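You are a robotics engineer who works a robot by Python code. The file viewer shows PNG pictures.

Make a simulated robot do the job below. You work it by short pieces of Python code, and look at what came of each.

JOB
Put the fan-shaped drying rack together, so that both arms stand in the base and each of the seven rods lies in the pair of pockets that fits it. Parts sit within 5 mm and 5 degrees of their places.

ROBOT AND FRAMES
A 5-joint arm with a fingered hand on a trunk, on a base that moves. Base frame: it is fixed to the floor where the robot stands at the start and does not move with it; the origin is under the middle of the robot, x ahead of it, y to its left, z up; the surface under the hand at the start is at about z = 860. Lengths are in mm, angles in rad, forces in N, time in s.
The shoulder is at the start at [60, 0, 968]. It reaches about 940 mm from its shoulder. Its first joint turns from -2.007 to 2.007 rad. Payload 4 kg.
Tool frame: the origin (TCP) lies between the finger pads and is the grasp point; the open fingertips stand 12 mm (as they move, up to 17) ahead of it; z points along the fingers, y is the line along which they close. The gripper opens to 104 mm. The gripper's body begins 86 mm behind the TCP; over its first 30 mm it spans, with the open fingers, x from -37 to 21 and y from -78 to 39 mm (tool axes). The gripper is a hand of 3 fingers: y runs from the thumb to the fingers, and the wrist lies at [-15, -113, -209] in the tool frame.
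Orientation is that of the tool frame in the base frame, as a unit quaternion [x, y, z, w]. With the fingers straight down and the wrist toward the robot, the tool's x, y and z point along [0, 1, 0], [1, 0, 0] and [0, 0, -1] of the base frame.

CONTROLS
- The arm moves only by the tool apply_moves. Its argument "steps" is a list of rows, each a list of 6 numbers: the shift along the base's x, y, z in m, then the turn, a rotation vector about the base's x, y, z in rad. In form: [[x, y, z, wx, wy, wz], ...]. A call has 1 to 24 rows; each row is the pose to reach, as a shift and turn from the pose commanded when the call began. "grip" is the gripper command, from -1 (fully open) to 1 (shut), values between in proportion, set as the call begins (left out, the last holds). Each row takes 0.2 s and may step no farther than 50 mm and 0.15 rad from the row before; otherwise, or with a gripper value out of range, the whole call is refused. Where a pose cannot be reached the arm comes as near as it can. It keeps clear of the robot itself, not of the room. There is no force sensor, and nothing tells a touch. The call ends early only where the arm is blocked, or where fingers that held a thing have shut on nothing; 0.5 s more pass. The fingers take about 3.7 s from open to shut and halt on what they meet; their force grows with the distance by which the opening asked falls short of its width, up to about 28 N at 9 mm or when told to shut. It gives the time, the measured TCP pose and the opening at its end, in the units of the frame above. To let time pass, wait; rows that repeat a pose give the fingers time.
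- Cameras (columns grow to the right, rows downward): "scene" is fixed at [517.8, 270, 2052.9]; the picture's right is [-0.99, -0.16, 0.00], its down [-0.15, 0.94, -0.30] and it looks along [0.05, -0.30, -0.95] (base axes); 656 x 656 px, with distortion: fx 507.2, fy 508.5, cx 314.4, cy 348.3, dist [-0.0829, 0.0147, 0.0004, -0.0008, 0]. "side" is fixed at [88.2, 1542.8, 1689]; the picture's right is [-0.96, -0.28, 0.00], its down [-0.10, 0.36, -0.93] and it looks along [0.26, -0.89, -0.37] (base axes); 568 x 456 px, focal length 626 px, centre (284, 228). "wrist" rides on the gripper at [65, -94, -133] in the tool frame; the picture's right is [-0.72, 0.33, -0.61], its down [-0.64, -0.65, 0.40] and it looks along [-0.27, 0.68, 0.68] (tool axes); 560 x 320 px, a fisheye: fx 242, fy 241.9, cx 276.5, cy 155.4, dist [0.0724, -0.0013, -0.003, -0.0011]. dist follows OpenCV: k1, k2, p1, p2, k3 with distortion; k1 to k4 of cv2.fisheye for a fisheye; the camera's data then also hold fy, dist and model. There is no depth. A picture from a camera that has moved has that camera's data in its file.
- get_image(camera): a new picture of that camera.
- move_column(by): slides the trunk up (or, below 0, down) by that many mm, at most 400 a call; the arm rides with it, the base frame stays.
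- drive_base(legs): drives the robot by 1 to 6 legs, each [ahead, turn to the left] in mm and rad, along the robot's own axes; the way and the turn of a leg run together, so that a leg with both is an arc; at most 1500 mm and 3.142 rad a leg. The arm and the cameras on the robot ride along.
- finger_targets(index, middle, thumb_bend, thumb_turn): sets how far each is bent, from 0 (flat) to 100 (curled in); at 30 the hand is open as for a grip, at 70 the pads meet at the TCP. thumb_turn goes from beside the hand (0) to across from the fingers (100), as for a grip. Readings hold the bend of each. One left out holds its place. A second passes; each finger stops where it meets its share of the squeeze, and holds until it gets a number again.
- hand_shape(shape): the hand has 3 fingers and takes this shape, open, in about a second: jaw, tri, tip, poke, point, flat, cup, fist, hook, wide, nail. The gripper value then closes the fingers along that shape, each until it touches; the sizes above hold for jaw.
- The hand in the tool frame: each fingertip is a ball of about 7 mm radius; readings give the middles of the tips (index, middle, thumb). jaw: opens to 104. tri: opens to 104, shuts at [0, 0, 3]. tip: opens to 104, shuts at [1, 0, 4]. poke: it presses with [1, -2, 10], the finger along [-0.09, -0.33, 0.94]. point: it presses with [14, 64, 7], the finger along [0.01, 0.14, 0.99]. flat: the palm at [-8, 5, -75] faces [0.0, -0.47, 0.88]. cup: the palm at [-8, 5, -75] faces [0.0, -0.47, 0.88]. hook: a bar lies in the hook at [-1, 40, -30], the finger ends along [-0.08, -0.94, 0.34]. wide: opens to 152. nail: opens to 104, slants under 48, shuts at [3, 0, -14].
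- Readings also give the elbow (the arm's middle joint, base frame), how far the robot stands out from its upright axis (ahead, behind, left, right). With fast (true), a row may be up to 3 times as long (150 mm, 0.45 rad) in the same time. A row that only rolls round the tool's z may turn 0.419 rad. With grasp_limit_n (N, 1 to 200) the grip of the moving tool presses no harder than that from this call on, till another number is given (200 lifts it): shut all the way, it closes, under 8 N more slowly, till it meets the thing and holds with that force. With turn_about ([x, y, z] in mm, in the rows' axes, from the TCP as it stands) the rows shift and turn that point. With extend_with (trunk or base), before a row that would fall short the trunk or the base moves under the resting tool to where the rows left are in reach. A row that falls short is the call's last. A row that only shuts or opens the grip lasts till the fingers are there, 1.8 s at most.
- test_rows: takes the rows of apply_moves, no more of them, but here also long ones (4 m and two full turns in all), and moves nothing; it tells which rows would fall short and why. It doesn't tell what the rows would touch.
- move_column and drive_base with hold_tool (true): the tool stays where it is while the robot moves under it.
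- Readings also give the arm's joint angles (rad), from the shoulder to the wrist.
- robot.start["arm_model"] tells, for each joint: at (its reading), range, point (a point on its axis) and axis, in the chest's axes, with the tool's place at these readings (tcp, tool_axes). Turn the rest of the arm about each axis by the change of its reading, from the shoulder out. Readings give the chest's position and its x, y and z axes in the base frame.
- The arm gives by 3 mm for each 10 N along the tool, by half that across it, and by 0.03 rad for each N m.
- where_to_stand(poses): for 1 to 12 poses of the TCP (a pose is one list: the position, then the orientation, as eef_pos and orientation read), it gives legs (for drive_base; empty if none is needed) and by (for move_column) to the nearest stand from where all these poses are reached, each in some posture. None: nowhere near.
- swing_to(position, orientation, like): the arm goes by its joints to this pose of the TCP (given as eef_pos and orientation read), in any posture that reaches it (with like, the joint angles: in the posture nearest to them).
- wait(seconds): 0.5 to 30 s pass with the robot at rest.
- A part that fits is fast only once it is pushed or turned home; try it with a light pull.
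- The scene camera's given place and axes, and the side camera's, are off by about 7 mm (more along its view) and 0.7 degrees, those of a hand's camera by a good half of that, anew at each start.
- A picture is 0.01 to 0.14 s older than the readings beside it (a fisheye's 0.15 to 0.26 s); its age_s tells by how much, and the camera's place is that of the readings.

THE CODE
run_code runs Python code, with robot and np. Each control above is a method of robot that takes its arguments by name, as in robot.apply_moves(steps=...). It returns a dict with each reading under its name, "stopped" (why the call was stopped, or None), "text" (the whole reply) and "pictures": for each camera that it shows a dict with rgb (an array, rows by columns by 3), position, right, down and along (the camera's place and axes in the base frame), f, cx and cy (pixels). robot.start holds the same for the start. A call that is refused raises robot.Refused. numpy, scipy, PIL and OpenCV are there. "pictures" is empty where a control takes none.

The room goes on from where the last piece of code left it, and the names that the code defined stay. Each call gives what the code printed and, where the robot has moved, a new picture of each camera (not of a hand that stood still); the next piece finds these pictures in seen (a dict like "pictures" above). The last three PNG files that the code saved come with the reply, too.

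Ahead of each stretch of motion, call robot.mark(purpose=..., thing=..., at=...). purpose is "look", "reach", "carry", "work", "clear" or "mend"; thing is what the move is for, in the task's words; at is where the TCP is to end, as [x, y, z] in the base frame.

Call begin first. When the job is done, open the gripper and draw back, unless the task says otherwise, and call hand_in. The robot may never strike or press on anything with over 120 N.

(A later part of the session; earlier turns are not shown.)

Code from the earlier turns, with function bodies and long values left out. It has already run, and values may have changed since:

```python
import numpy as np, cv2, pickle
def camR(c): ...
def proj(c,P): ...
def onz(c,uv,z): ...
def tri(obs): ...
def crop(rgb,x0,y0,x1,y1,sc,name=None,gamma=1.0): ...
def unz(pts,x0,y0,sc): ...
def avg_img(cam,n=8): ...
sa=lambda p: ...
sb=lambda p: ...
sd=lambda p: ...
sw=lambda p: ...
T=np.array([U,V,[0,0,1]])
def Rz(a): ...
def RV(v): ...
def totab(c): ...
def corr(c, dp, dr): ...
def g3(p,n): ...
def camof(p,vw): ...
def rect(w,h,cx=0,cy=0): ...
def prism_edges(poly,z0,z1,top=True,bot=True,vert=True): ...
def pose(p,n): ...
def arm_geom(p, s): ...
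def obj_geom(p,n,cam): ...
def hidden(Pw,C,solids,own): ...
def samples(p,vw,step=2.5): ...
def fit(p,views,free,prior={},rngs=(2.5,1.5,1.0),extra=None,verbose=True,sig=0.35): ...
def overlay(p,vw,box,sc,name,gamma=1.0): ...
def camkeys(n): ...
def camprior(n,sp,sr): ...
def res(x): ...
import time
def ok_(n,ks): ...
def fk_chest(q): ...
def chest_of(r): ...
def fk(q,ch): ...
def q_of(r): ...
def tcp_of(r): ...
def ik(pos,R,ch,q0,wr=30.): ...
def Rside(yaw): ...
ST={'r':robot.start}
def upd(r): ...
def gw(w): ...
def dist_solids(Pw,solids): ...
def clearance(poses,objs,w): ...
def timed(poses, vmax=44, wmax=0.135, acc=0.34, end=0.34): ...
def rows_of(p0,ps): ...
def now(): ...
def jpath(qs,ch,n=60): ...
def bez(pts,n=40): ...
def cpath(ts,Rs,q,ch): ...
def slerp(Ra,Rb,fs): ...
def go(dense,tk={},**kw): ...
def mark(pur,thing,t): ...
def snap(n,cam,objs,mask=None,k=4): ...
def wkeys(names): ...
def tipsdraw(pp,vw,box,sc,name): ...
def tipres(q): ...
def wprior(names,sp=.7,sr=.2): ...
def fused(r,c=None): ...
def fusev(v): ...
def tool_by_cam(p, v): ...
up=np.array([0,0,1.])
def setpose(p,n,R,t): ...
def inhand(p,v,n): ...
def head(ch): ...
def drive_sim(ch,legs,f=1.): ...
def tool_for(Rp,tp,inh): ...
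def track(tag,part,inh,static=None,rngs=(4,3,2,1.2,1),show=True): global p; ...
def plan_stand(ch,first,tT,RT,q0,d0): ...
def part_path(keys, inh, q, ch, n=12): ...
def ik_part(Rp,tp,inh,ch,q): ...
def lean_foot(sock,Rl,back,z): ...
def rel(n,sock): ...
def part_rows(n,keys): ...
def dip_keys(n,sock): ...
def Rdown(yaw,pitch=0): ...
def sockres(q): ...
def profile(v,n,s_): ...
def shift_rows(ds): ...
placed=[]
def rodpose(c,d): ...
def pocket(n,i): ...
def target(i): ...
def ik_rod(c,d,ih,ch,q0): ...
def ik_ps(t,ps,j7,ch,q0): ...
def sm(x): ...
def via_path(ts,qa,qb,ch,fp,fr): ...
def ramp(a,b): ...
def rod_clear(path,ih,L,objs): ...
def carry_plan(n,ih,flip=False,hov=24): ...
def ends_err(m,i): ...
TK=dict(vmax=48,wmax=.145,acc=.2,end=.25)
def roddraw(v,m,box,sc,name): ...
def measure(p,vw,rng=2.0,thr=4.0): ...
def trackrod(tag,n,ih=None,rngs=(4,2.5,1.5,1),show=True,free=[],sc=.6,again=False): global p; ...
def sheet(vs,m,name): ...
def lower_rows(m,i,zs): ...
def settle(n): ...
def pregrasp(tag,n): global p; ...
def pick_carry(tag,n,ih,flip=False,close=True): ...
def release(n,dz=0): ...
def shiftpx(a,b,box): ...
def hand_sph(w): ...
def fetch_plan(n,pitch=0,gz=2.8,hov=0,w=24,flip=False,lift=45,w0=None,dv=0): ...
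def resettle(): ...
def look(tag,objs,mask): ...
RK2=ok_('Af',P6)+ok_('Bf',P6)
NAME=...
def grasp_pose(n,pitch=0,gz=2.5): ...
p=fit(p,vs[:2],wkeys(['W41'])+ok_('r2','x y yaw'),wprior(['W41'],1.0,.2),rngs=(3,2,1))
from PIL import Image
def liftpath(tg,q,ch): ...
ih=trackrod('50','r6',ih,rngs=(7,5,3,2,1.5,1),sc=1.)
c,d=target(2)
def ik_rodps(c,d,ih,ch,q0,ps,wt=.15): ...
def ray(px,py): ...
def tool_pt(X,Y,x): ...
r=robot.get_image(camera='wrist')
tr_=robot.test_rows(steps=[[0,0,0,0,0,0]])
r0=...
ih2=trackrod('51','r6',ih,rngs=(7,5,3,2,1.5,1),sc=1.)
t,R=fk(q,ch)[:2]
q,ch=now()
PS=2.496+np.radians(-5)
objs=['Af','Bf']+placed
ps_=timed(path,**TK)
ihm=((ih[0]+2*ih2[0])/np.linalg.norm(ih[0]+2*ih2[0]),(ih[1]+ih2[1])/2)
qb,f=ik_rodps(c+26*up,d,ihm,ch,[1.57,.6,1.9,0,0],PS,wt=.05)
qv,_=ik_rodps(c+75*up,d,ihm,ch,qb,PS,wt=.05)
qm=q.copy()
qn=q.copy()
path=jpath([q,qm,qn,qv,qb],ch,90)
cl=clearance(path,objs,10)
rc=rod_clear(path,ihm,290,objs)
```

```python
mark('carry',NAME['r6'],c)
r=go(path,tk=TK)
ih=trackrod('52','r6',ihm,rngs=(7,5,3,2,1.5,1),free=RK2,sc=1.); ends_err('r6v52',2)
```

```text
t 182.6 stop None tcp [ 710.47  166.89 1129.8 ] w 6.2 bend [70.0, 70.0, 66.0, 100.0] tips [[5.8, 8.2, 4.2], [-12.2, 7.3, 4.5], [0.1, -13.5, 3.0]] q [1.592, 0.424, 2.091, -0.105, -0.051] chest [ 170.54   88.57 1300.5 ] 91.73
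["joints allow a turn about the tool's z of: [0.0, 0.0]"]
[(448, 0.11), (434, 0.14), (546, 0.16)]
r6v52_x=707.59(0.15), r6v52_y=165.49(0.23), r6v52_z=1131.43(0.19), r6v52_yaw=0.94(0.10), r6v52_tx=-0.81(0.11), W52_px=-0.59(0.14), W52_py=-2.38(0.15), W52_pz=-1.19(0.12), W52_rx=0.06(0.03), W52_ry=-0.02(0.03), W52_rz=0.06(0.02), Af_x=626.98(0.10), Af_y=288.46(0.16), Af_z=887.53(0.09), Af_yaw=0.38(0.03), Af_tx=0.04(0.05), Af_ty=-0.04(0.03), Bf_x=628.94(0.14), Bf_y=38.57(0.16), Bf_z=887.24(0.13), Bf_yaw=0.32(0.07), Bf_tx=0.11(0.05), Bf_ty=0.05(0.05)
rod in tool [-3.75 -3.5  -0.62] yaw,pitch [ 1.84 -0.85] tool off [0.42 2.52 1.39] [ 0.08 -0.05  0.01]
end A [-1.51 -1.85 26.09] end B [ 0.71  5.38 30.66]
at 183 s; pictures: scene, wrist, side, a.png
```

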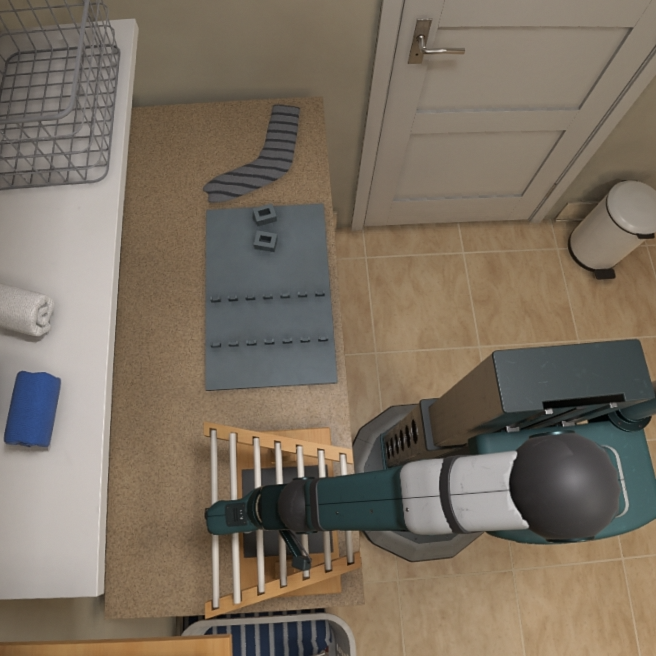

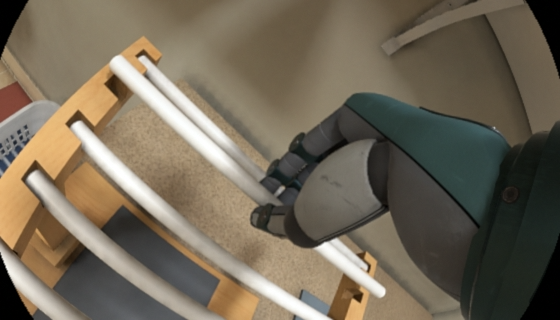

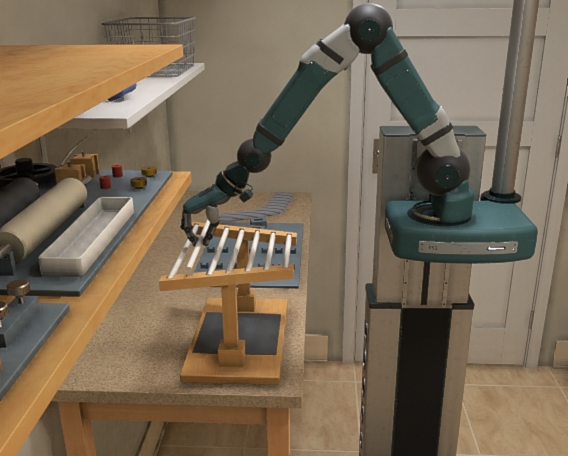

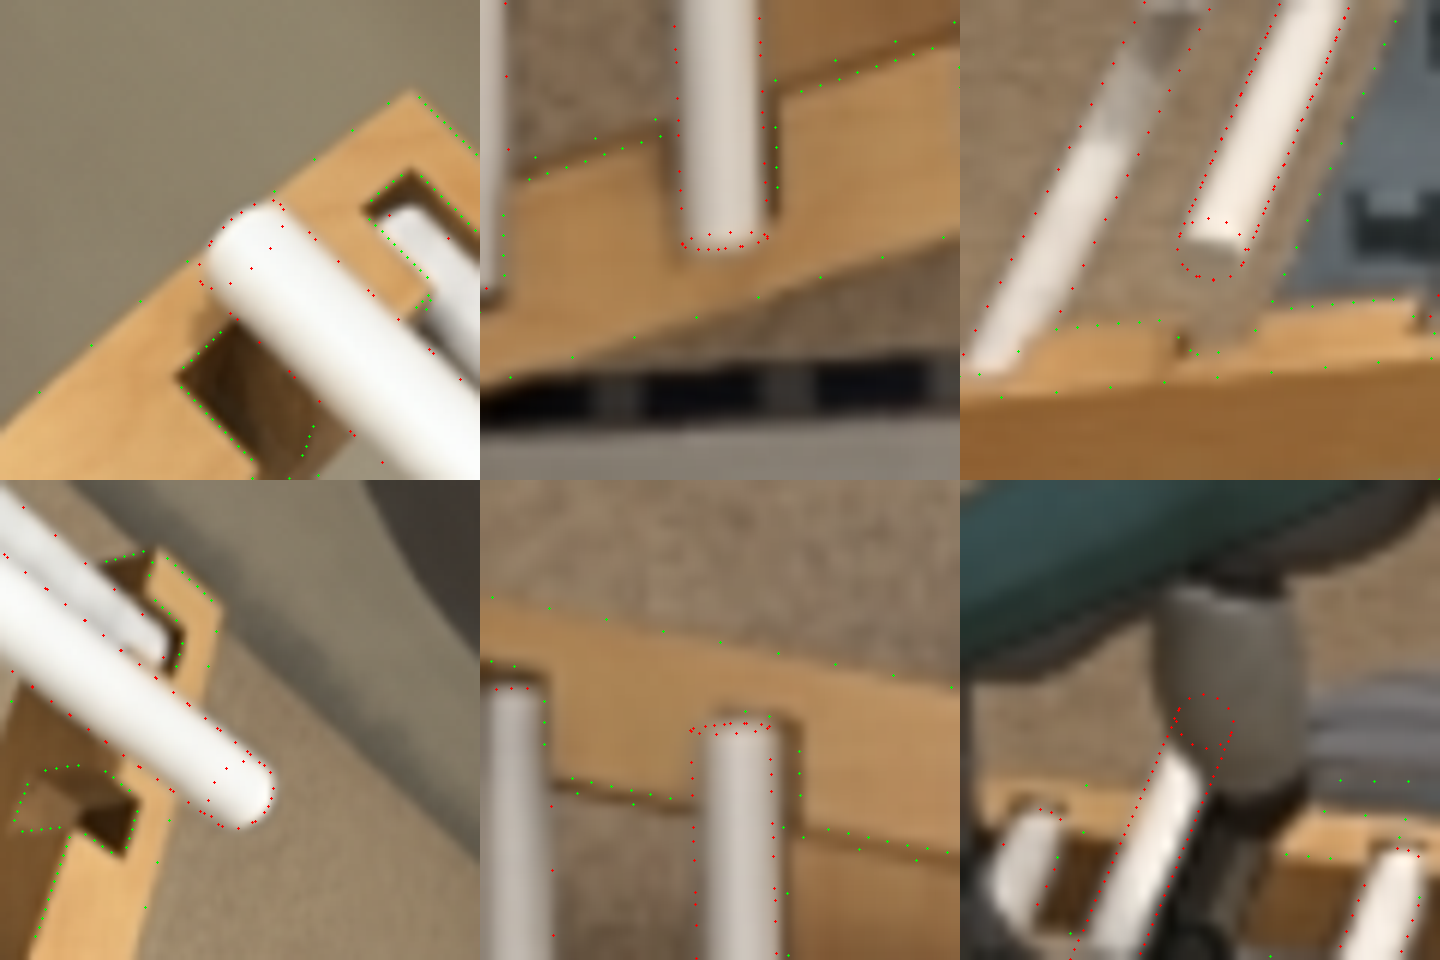

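```python
def lower2(m,zs,off=(0,0,0)):
    q,ch=now(); t0,R0=fk(q,ch)[:2]; Rr,tr=pose(p,m); ihk=(R0.T@Rr[:,1],R0.T@(tr-t0)); c,d=target(2); ps=[]; pss=q[1]+q[2]+q[3]
    for z in zs:
        q,f=ik_rodps(c+z*up+np.array(off),d,ihk,ch,q,pss,wt=.05); ps.append(fk(q,ch)[:2])
    print('q',q,f); return rows_of((t0,R0),ps)
rows=lower2('r6v52',(21,16.5),(.3,0,0)); print(np.array(rows)*1000)
r=upd(robot.apply_moves(steps=rows))
ih=trackrod('53','r6',ih,rngs=(4,3,2,1.5,1),free=RK2,sc=1.); ends_err('r6v53',2)
```

```text
q [ 1.6   0.45  2.09 -0.13 -0.04] [-0.    0.    0.    0.   -1.76  0.  ]
[[  1.1   -1.57  -7.37   3.53   0.82  -7.71]
 [  1.1   -1.57 -11.87   3.53   0.82  -7.71]]
t 183.5 stop None tcp [ 710.67  165.51 1117.3 ] w 6.3 bend [70.0, 70.0, 66.0, 100.0] tips [[5.4, 6.8, 3.5], [-10.4, 6.9, 2.9], [0.1, -13.5, 3.0]] q [1.593, 0.452, 2.093, -0.134, -0.047] chest [ 170.35   88.62 1300.5 ] 91.73
["joints allow a turn about the tool's z of: [0.0, 0.0]"]
[(480, 0.1), (424, 0.15), (536, 0.17)]
r6v53_x=707.82(0.16), r6v53_y=162.49(0.32), r6v53_z=1119.39(0.20), r6v53_yaw=0.41(0.12), r6v53_tx=-1.12(0.13), W53_px=0.47(0.13), W53_py=-1.59(0.15), W53_pz=-0.07(0.11), W53_rx=-0.03(0.03), W53_ry=0.02(0.03), W53_rz=0.07(0.02), Af_x=626.98(0.09), Af_y=288.48(0.16), Af_z=887.52(0.09), Af_yaw=0.39(0.03), Af_tx=0.04(0.05), Af_ty=-0.06(0.03), Bf_x=628.97(0.14), Bf_y=38.56(0.16), Bf_z=887.30(0.13), Bf_yaw=0.32(0.07), Bf_tx=0.11(0.05), Bf_ty=0.07(0.05)
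rod in tool [-4.12 -3.97 -1.  ] yaw,pitch [ 1.93 -0.43] tool off [0.97 0.69 1.05] [ 0.03 -0.01 -0.07]
end A [ 0.12 -4.9  13.26] end B [-0.49  2.39 19.36]
at 183 s; pictures: scene, wrist, side, a.png
```

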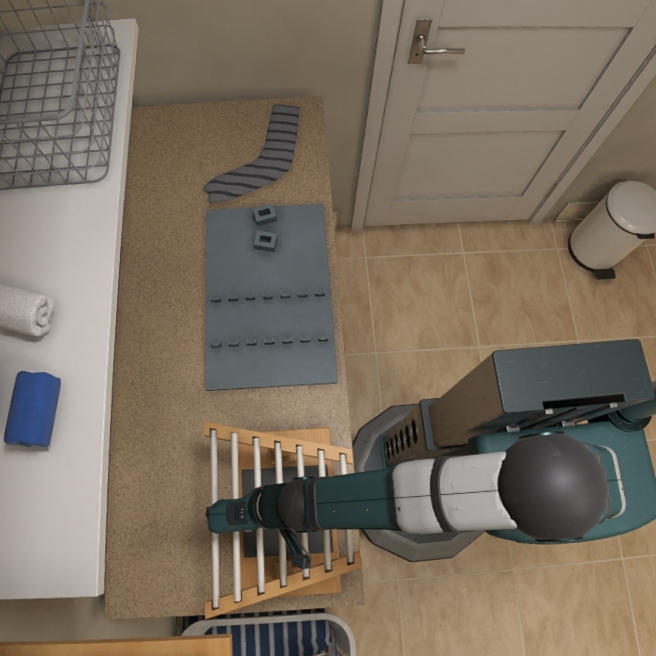

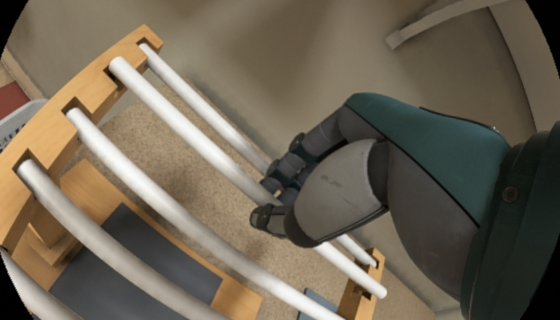

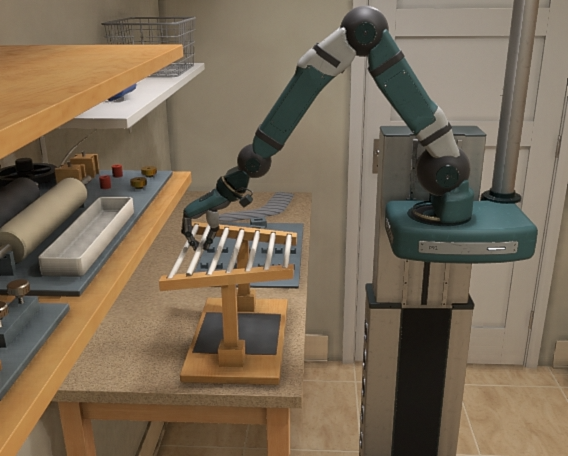

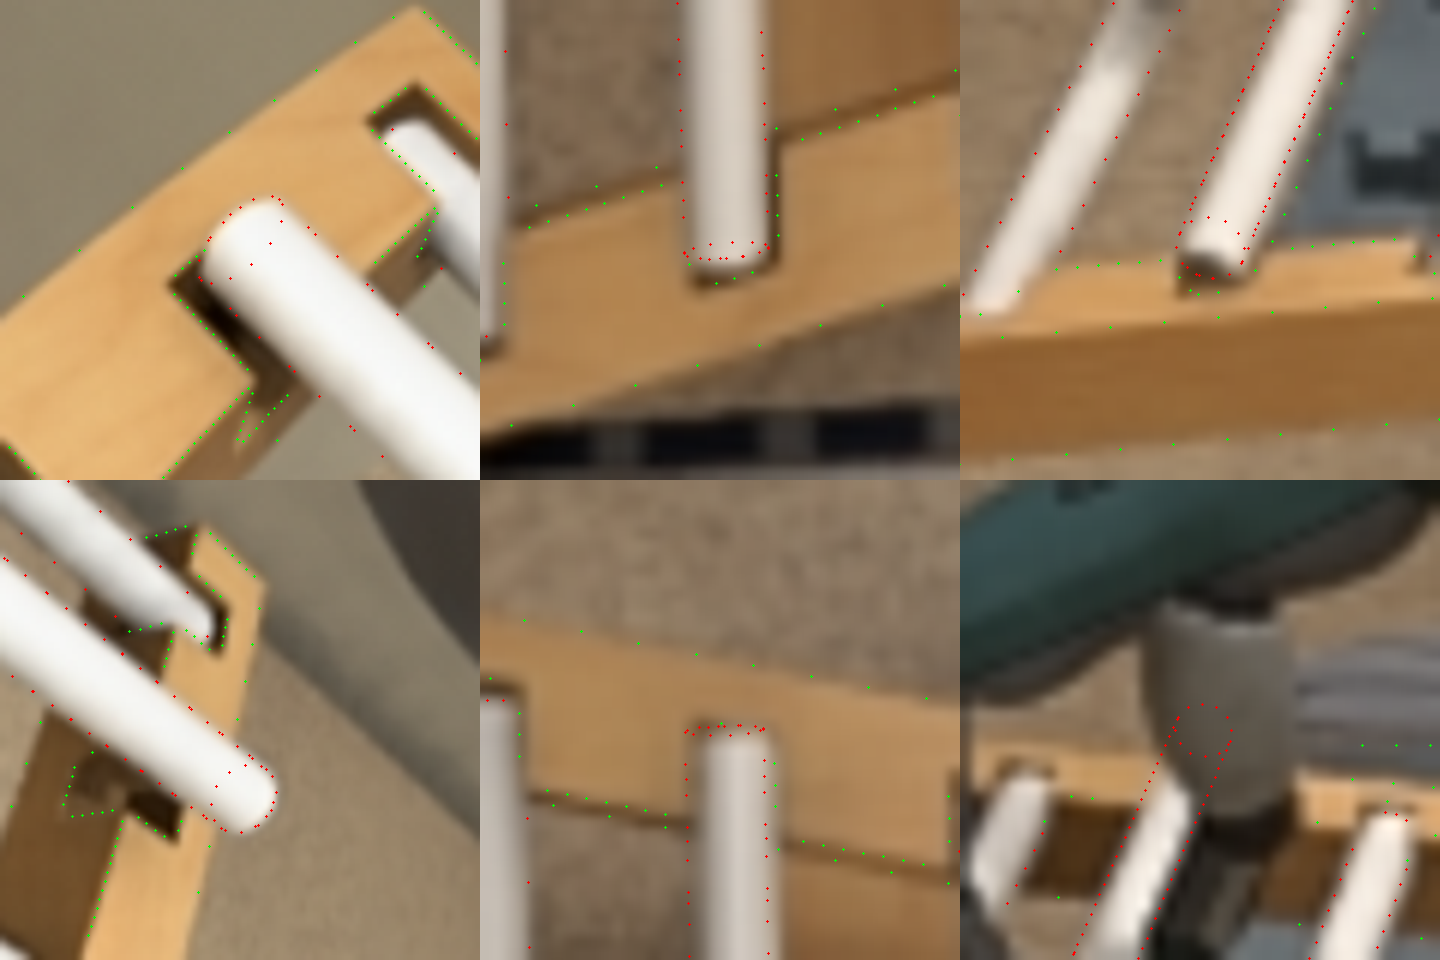

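```python
r=upd(robot.apply_moves(steps=shift_rows([[.4,.6,-3.5],[.4,.7,-8],[.4,.7,-12],[.4,.7,-15]])))
ih=trackrod('54','r6',ih,rngs=(4,3,2,1.5,1),free=RK2,sc=1.); ends_err('r6v54',2)
im=seen['side']['rgb']; Image.fromarray(im[205:295,155:245]).resize((900,900),Image.BICUBIC).save('b.png')
im=seen['wrist']['rgb']; Image.fromarray(im[110:280,190:360]).resize((900,900),Image.BICUBIC).save('c.png')
```

```text
t 184.7 stop None tcp [ 711.6   166.43 1102.4 ] w 6.8 bend [70.0, 70.0, 66.0, 100.0] tips [[6.3, 6.9, 3.2], [-10.4, 6.9, 2.9], [0.1, -13.5, 3.0]] q [1.592, 0.489, 2.094, -0.171, -0.045] chest [ 170.43   88.5  1300.5 ] 91.73
["joints allow a turn about the tool's z of: [0.0, 0.0]"]
[(510, 0.09), (433, 0.14), (532, 0.16)]
r6v54_x=707.31(0.20), r6v54_y=164.41(0.27), r6v54_z=1105.23(0.24), r6v54_yaw=0.46(0.12), r6v54_tx=-0.33(0.14), W54_px=0.91(0.12), W54_py=-2.04(0.14), W54_pz=-0.32(0.11), W54_rx=0.03(0.03), W54_ry=0.01(0.03), W54_rz=0.05(0.02), Af_x=627.00(0.09), Af_y=288.46(0.16), Af_z=887.51(0.09), Af_yaw=0.39(0.03), Af_tx=0.03(0.05), Af_ty=-0.05(0.03), Bf_x=628.97(0.14), Bf_y=38.56(0.16), Bf_z=887.36(0.12), Bf_yaw=0.35(0.07), Bf_tx=0.10(0.05), Bf_ty=0.05(0.05)
rod in tool [-3.27 -4.71 -1.66] yaw,pitch [ 1.99 -1.15] tool off [1.29 0.88 1.71] [ 0.05 -0.04 -0.02]
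end A [-0.57 -2.96  1.11] end B [-0.81  4.21  3.12]
at 185 s; pictures: scene, wrist, side, a.png, b.png, c.png
```

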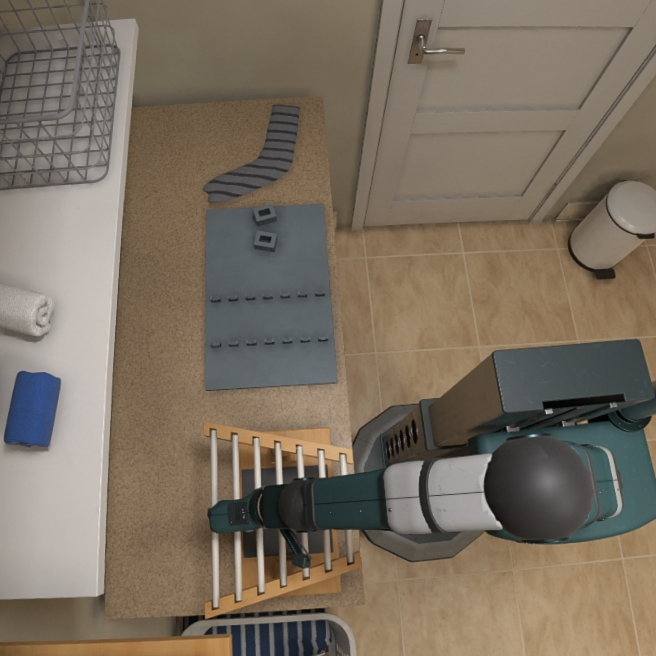

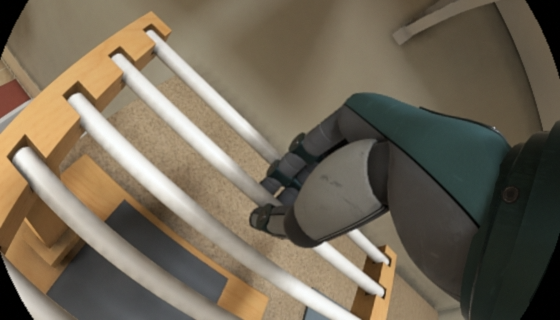

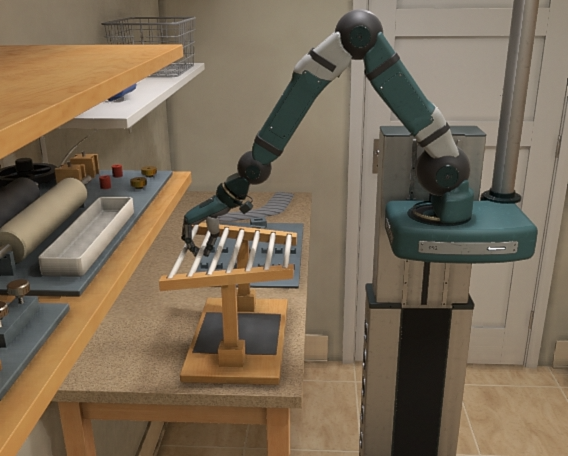

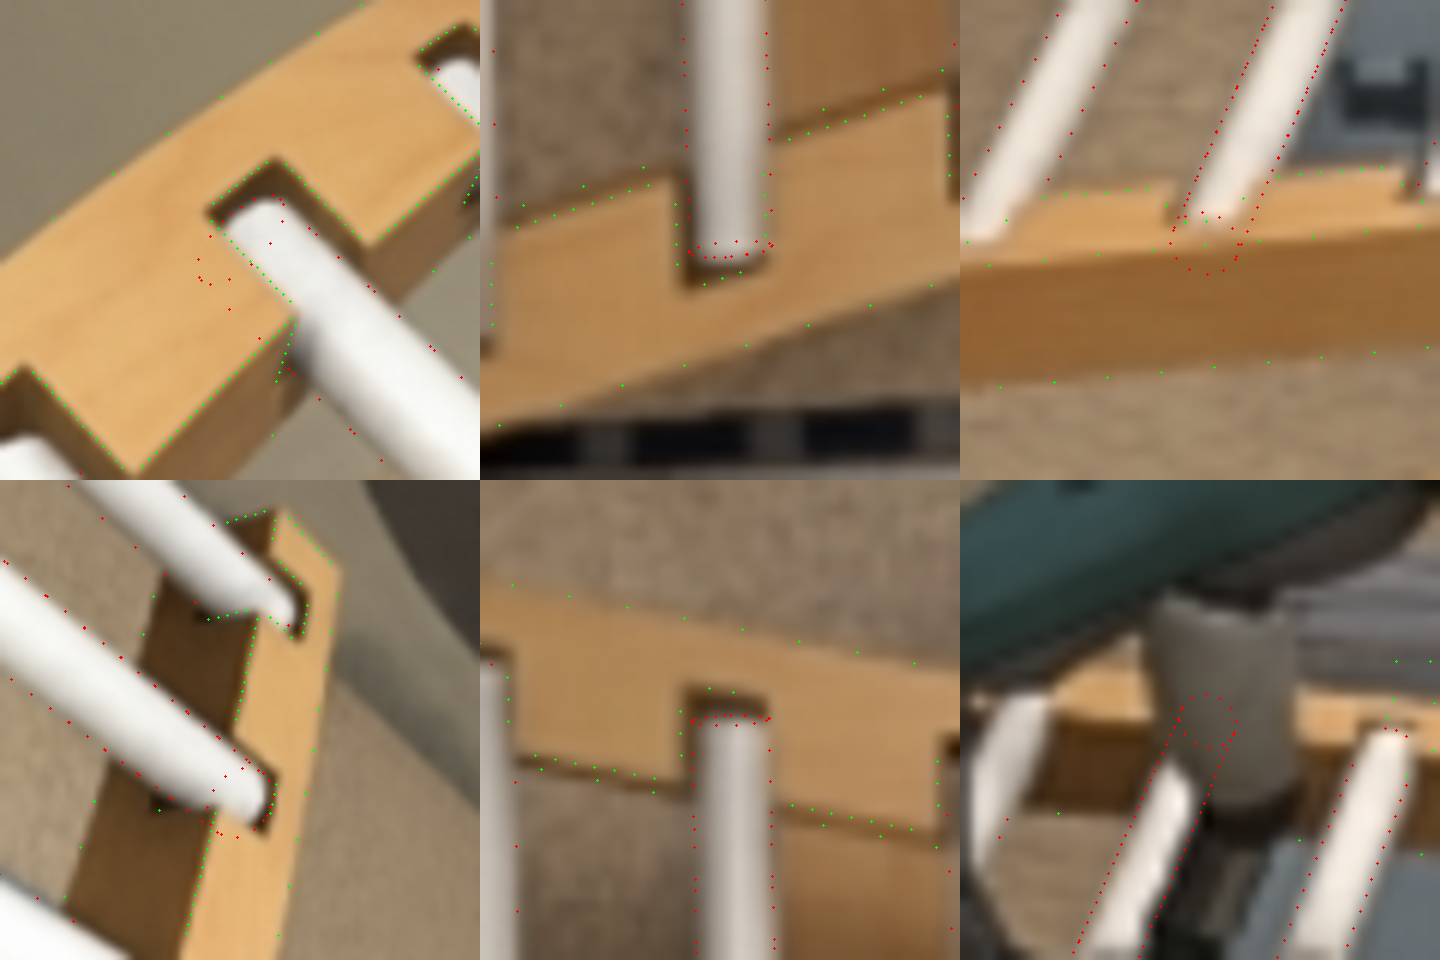

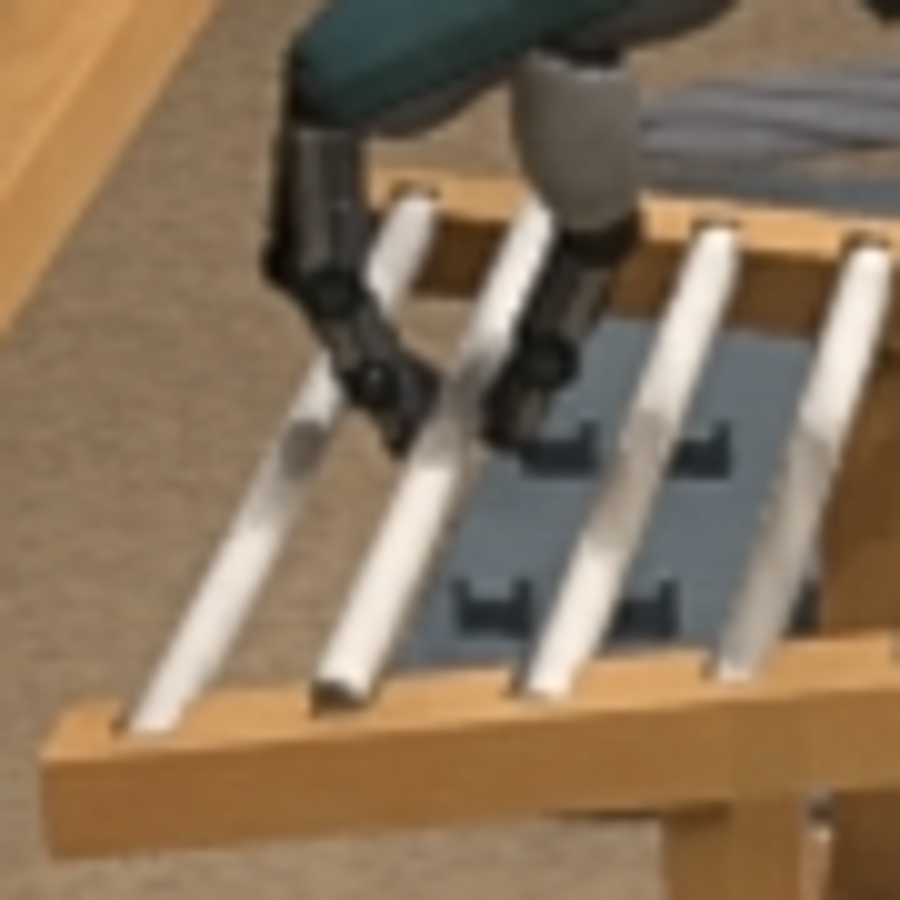

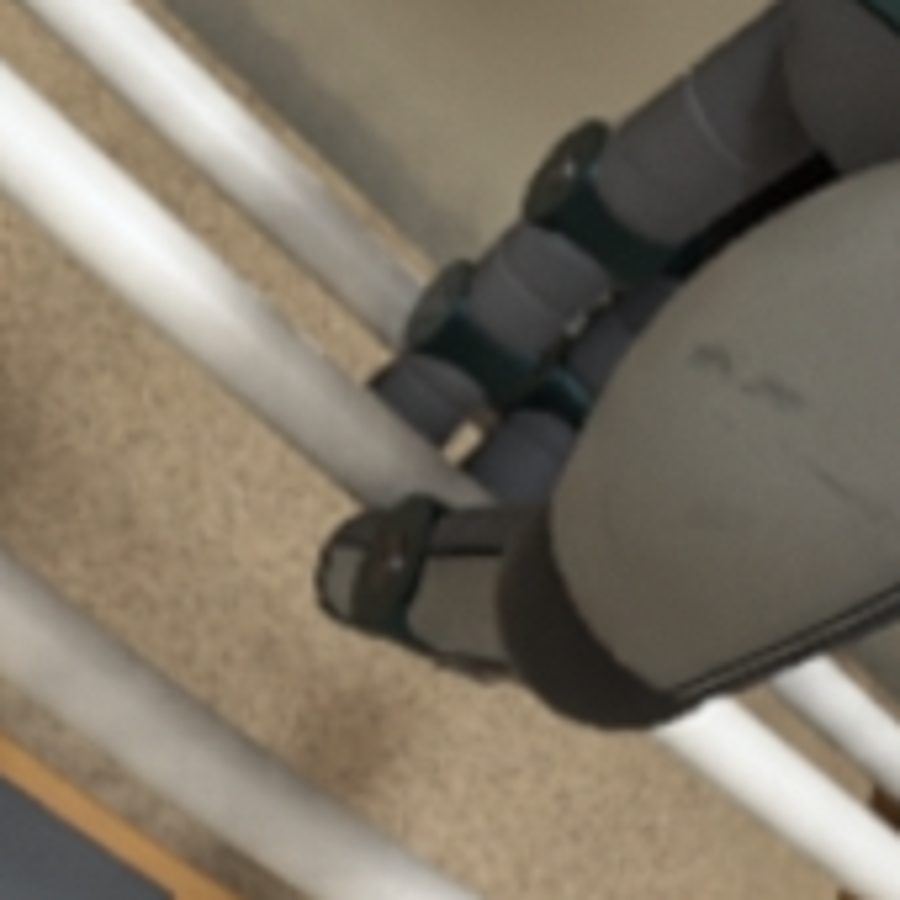

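```python
q,ch=now(); mark('clear',NAME['r6'],fk(q,ch)[0]+[-3,0,0])
r=upd(robot.apply_moves(steps=shift_rows([[-.8,0,0],[-3,0,0]]),grip=gw(19.5)))
if r['width']<16: time.sleep(.6)
ih_=trackrod('55','r6',(ih[0],ih[1]+[0,3,1]),rngs=(4,3,2,1.5,1),free=RK2,sc=1.); ends_err('r6v55',2)
im=robot.get_image(camera='side')['pictures']['side']['rgb']; Image.fromarray(im[205:295,155:245]).resize((900,900),Image.BICUBIC).save('b.png')
im=robot.get_image(camera='wrist')['pictures']['wrist']['rgb']; Image.fromarray(im[110:280,190:360]).resize((900,900),Image.BICUBIC).save('c.png')
```

```text
t 186.0 stop None tcp [ 707.27  166.79 1104.5 ] w 18.9 bend [62.0, 62.0, 63.0, 100.0] tips [[6.2, 16.1, 3.9], [-10.8, 16.5, 4.6], [-0.8, -17.7, 3.2]] q [1.593, 0.483, 2.101, -0.175, -0.045] chest [ 170.33   88.52 1300.5 ] 91.73
["joints allow a turn about the tool's z of: [0.0, 0.0]"]
[(509, 0.1), (437, 0.14), (527, 0.16)]
r6v55_x=707.76(0.17), r6v55_y=164.45(0.24), r6v55_z=1103.27(0.20), r6v55_yaw=0.68(0.11), r6v55_tx=0.21(0.12), W55_px=-0.42(0.12), W55_py=-1.25(0.14), W55_pz=0.31(0.11), W55_rx=0.10(0.03), W55_ry=0.05(0.03), W55_rz=0.05(0.02), Af_x=626.75(0.09), Af_y=288.46(0.15), Af_z=887.51(0.09), Af_yaw=0.38(0.03), Af_tx=0.03(0.04), Af_ty=0.18(0.03), Bf_x=628.83(0.14), Bf_y=38.56(0.16), Bf_z=887.36(0.12), Bf_yaw=0.41(0.07), Bf_tx=0.10(0.05), Bf_ty=0.25(0.05)
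rod in tool [-3.17 -1.69  0.34] yaw,pitch [ 1.81 -1.72] tool off [1.09 1.16 0.26] [ 0.04 -0.12  0.01]
end A [-1.26 -2.9   0.84] end B [-0.44  4.17  0.07]
at 186 s; pictures: scene, wrist, side, a.png, b.png, c.png
```

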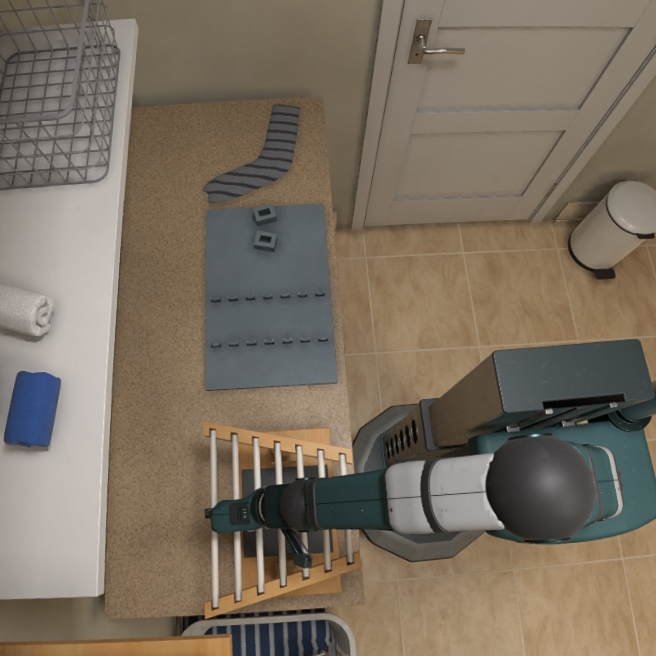

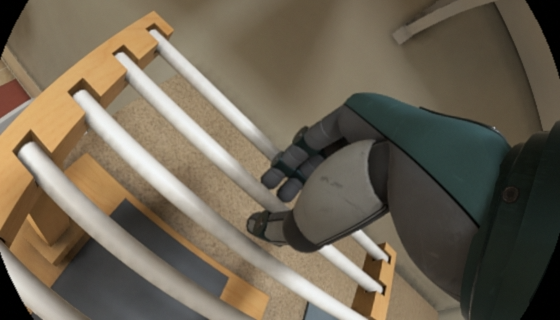

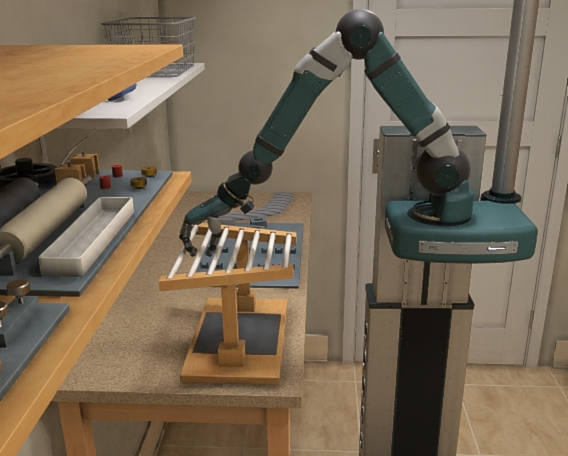

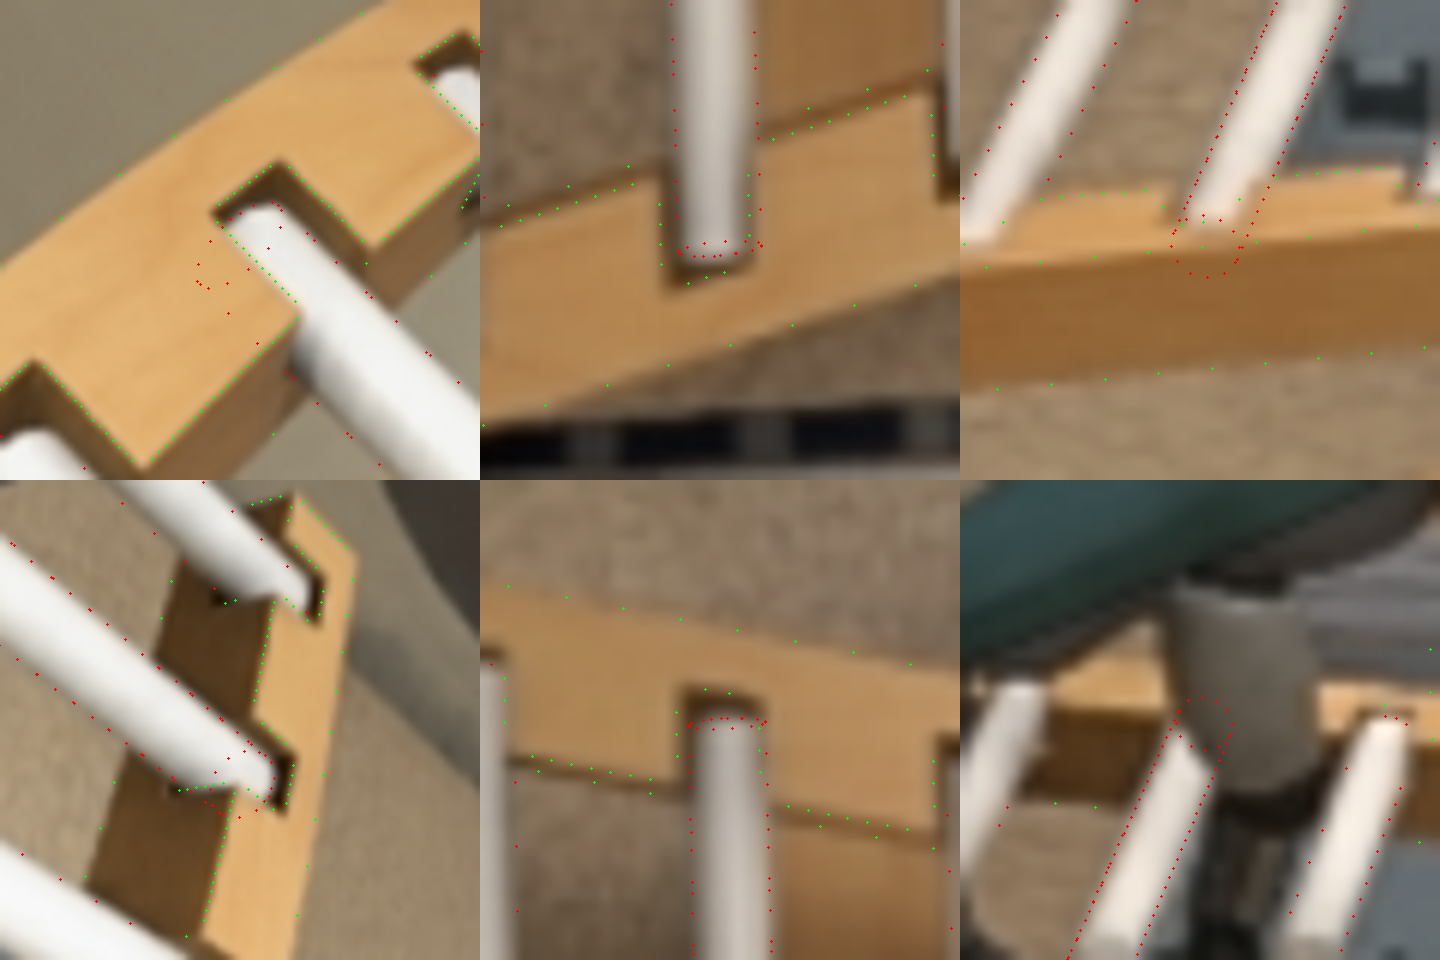

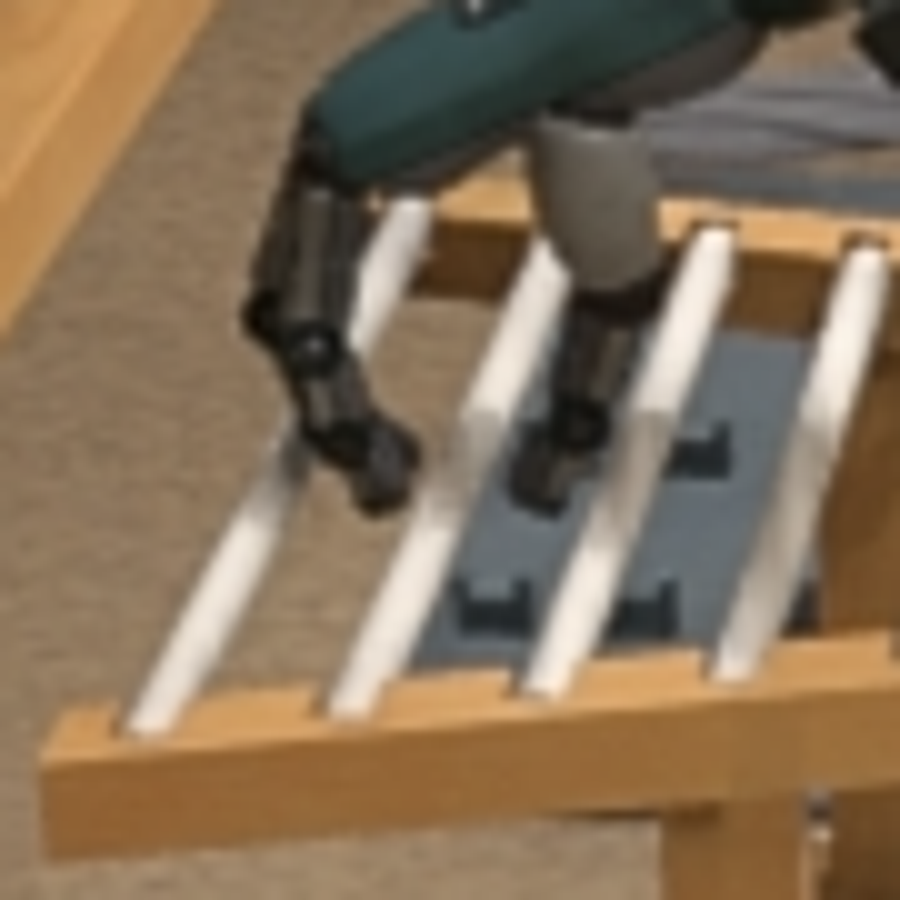

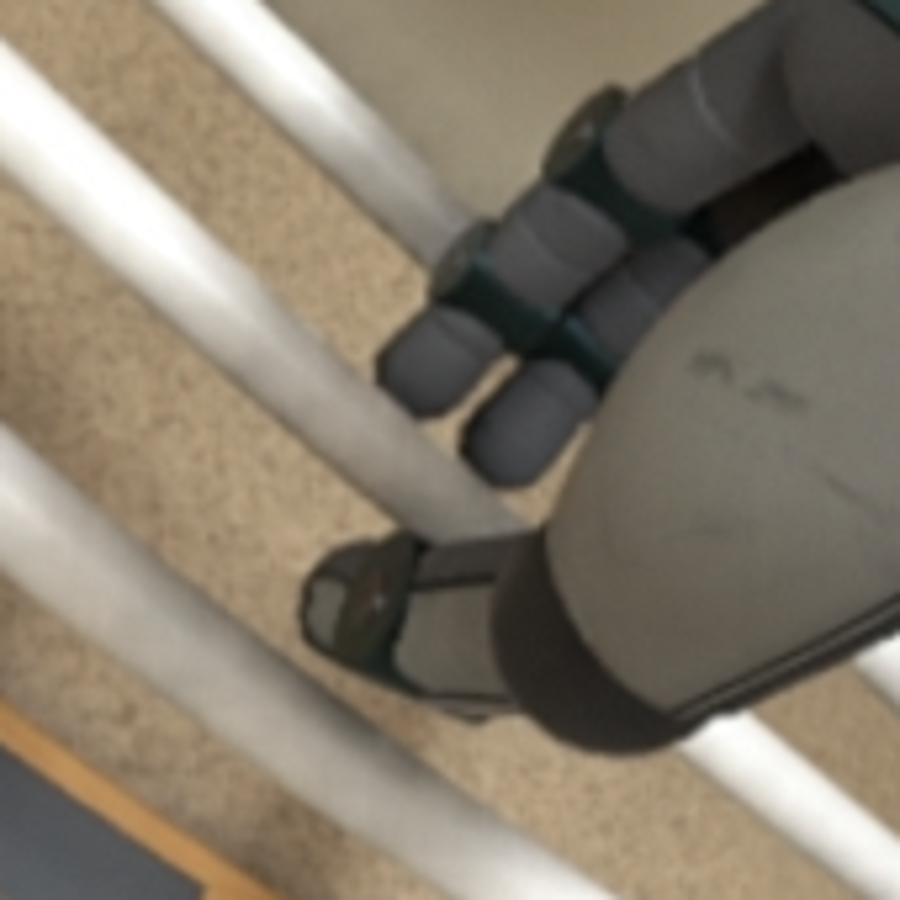

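```python
settle('r6')
q,ch=now(); t0,R0=fk(q,ch)[:2]; pss=q[1]+q[2]+q[3]
end=t0+np.array([-105,-1,170.]); mid=t0+np.array([-4,0,50.])
def pth(ts,q):
    out=[]
    for t in ts: q=ik_ps(t,pss,q[4],ch,q); out.append(fk(q,ch)[:2])
    return out,q
p1,q1=pth([t0+np.array(x) for x in ([-.4,0,5],[-1,0,14],[-2,0,30],[-4,0,50])],q)
p2,q2=pth(bez([mid,mid+[-10,0,60],end],30),q1); print(q2, clearance(p2,['Af','Bf']+placed,104))
mark('clear','drying rack',end)
r=upd(robot.apply_moves(steps=rows_of((t0,R0),p1)))
assert r['stopped'] is None
r=go(p2,tk=TK,grip=-1)
```

```text
[ 1.59 -0.14  2.31  0.24 -0.04] {'r5p': (55.2, 0, 13), 'r3p': (40.5, 0, 8), 'r2p': (31.8, 0, 13), 'r1p': (35.2, 0, 13)}
t 187.2 stop None tcp [ 703.85  167.05 1153.3 ] w 18.2 bend [62.0, 63.0, 63.0, 100.0] tips [[6.2, 16.1, 3.9], [-11.4, 15.2, 3.5], [-0.8, -17.7, 3.2]] q [1.592, 0.356, 2.107, -0.054, -0.045] chest [ 170.23   88.54 1300.5 ] 91.73
["joints allow a turn about the tool's z of: [0.0, 0.0]"]
t 189.1 stop None tcp [ 603.1   165.77 1271.6 ] w 97.0 bend [30.0, 30.0, 33.0, 98.0] tips [[6.5, 59.3, 3.5], [-10.7, 59.1, 4.3], [-0.5, -58.9, 0.3]] q [1.593, -0.134, 2.309, 0.236, -0.045] chest [ 170.23   88.54 1300.5 ] 91.73
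["joints allow a turn about the tool's z of: [0.0, 0.0]"]
at 189 s; pictures: scene, wrist, side
```

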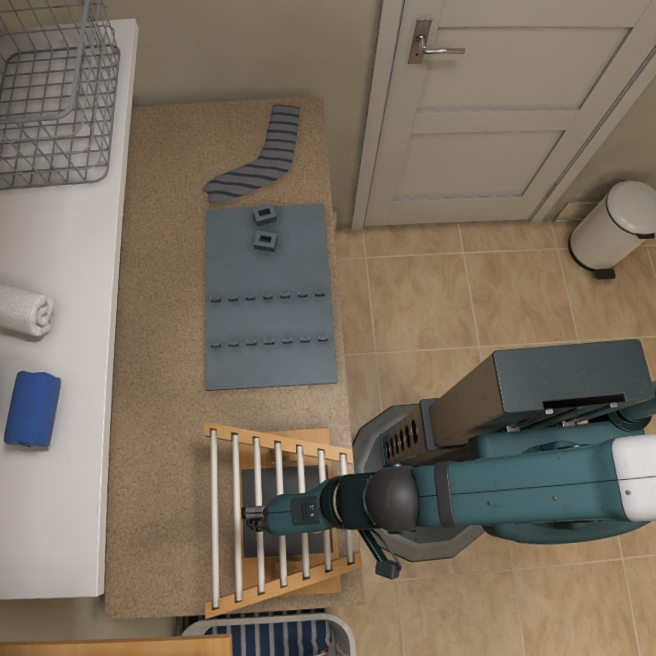

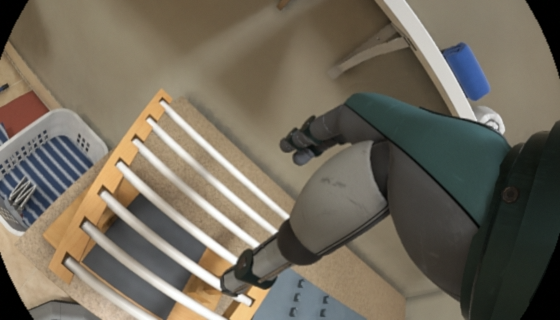

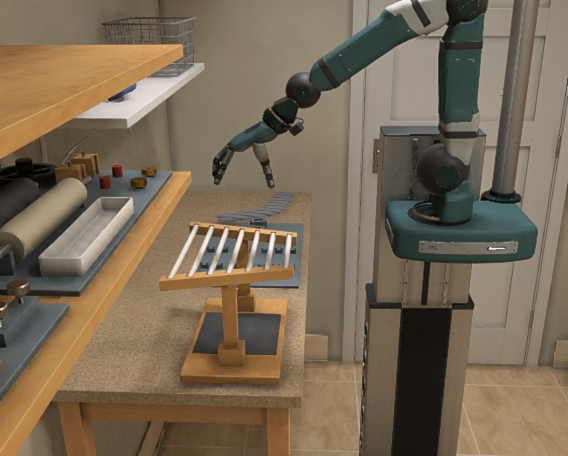

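```python
def avg(c,n=5): return np.mean([robot.get_image(camera=c)['pictures'][c]['rgb'].astype(float) for _ in range(n)],0).astype(np.uint8)
S_,D_,W_=avg('scene'),avg('side'),avg('wrist')
a=Image.fromarray(S_[415:625,195:370]).resize((875,1050),Image.BICUBIC); b=Image.fromarray(D_[210:390,150:310]).resize((933,1050),Image.BICUBIC)
sh=Image.new('RGB',(1808,1050)); sh.paste(a,(0,0)); sh.paste(b,(875,0)); sh.save('a.png')
Image.fromarray(W_[80:320,40:300]).resize((1040,960),Image.BICUBIC).save('b.png')
s0=robot.start['pictures']; sh=Image.new('RGB',(1312,1112)); sh.paste(Image.fromarray(s0['scene']['rgb']),(0,0)); sh.paste(Image.fromarray(S_),(656,0)); sh.paste(Image.fromarray(s0['side']['rgb']),(0,656)); sh.paste(Image.fromarray(D_),(656,656)); sh.save('c.png')
```

```text
at 191 s; pictures: a.png, b.png, c.png
```

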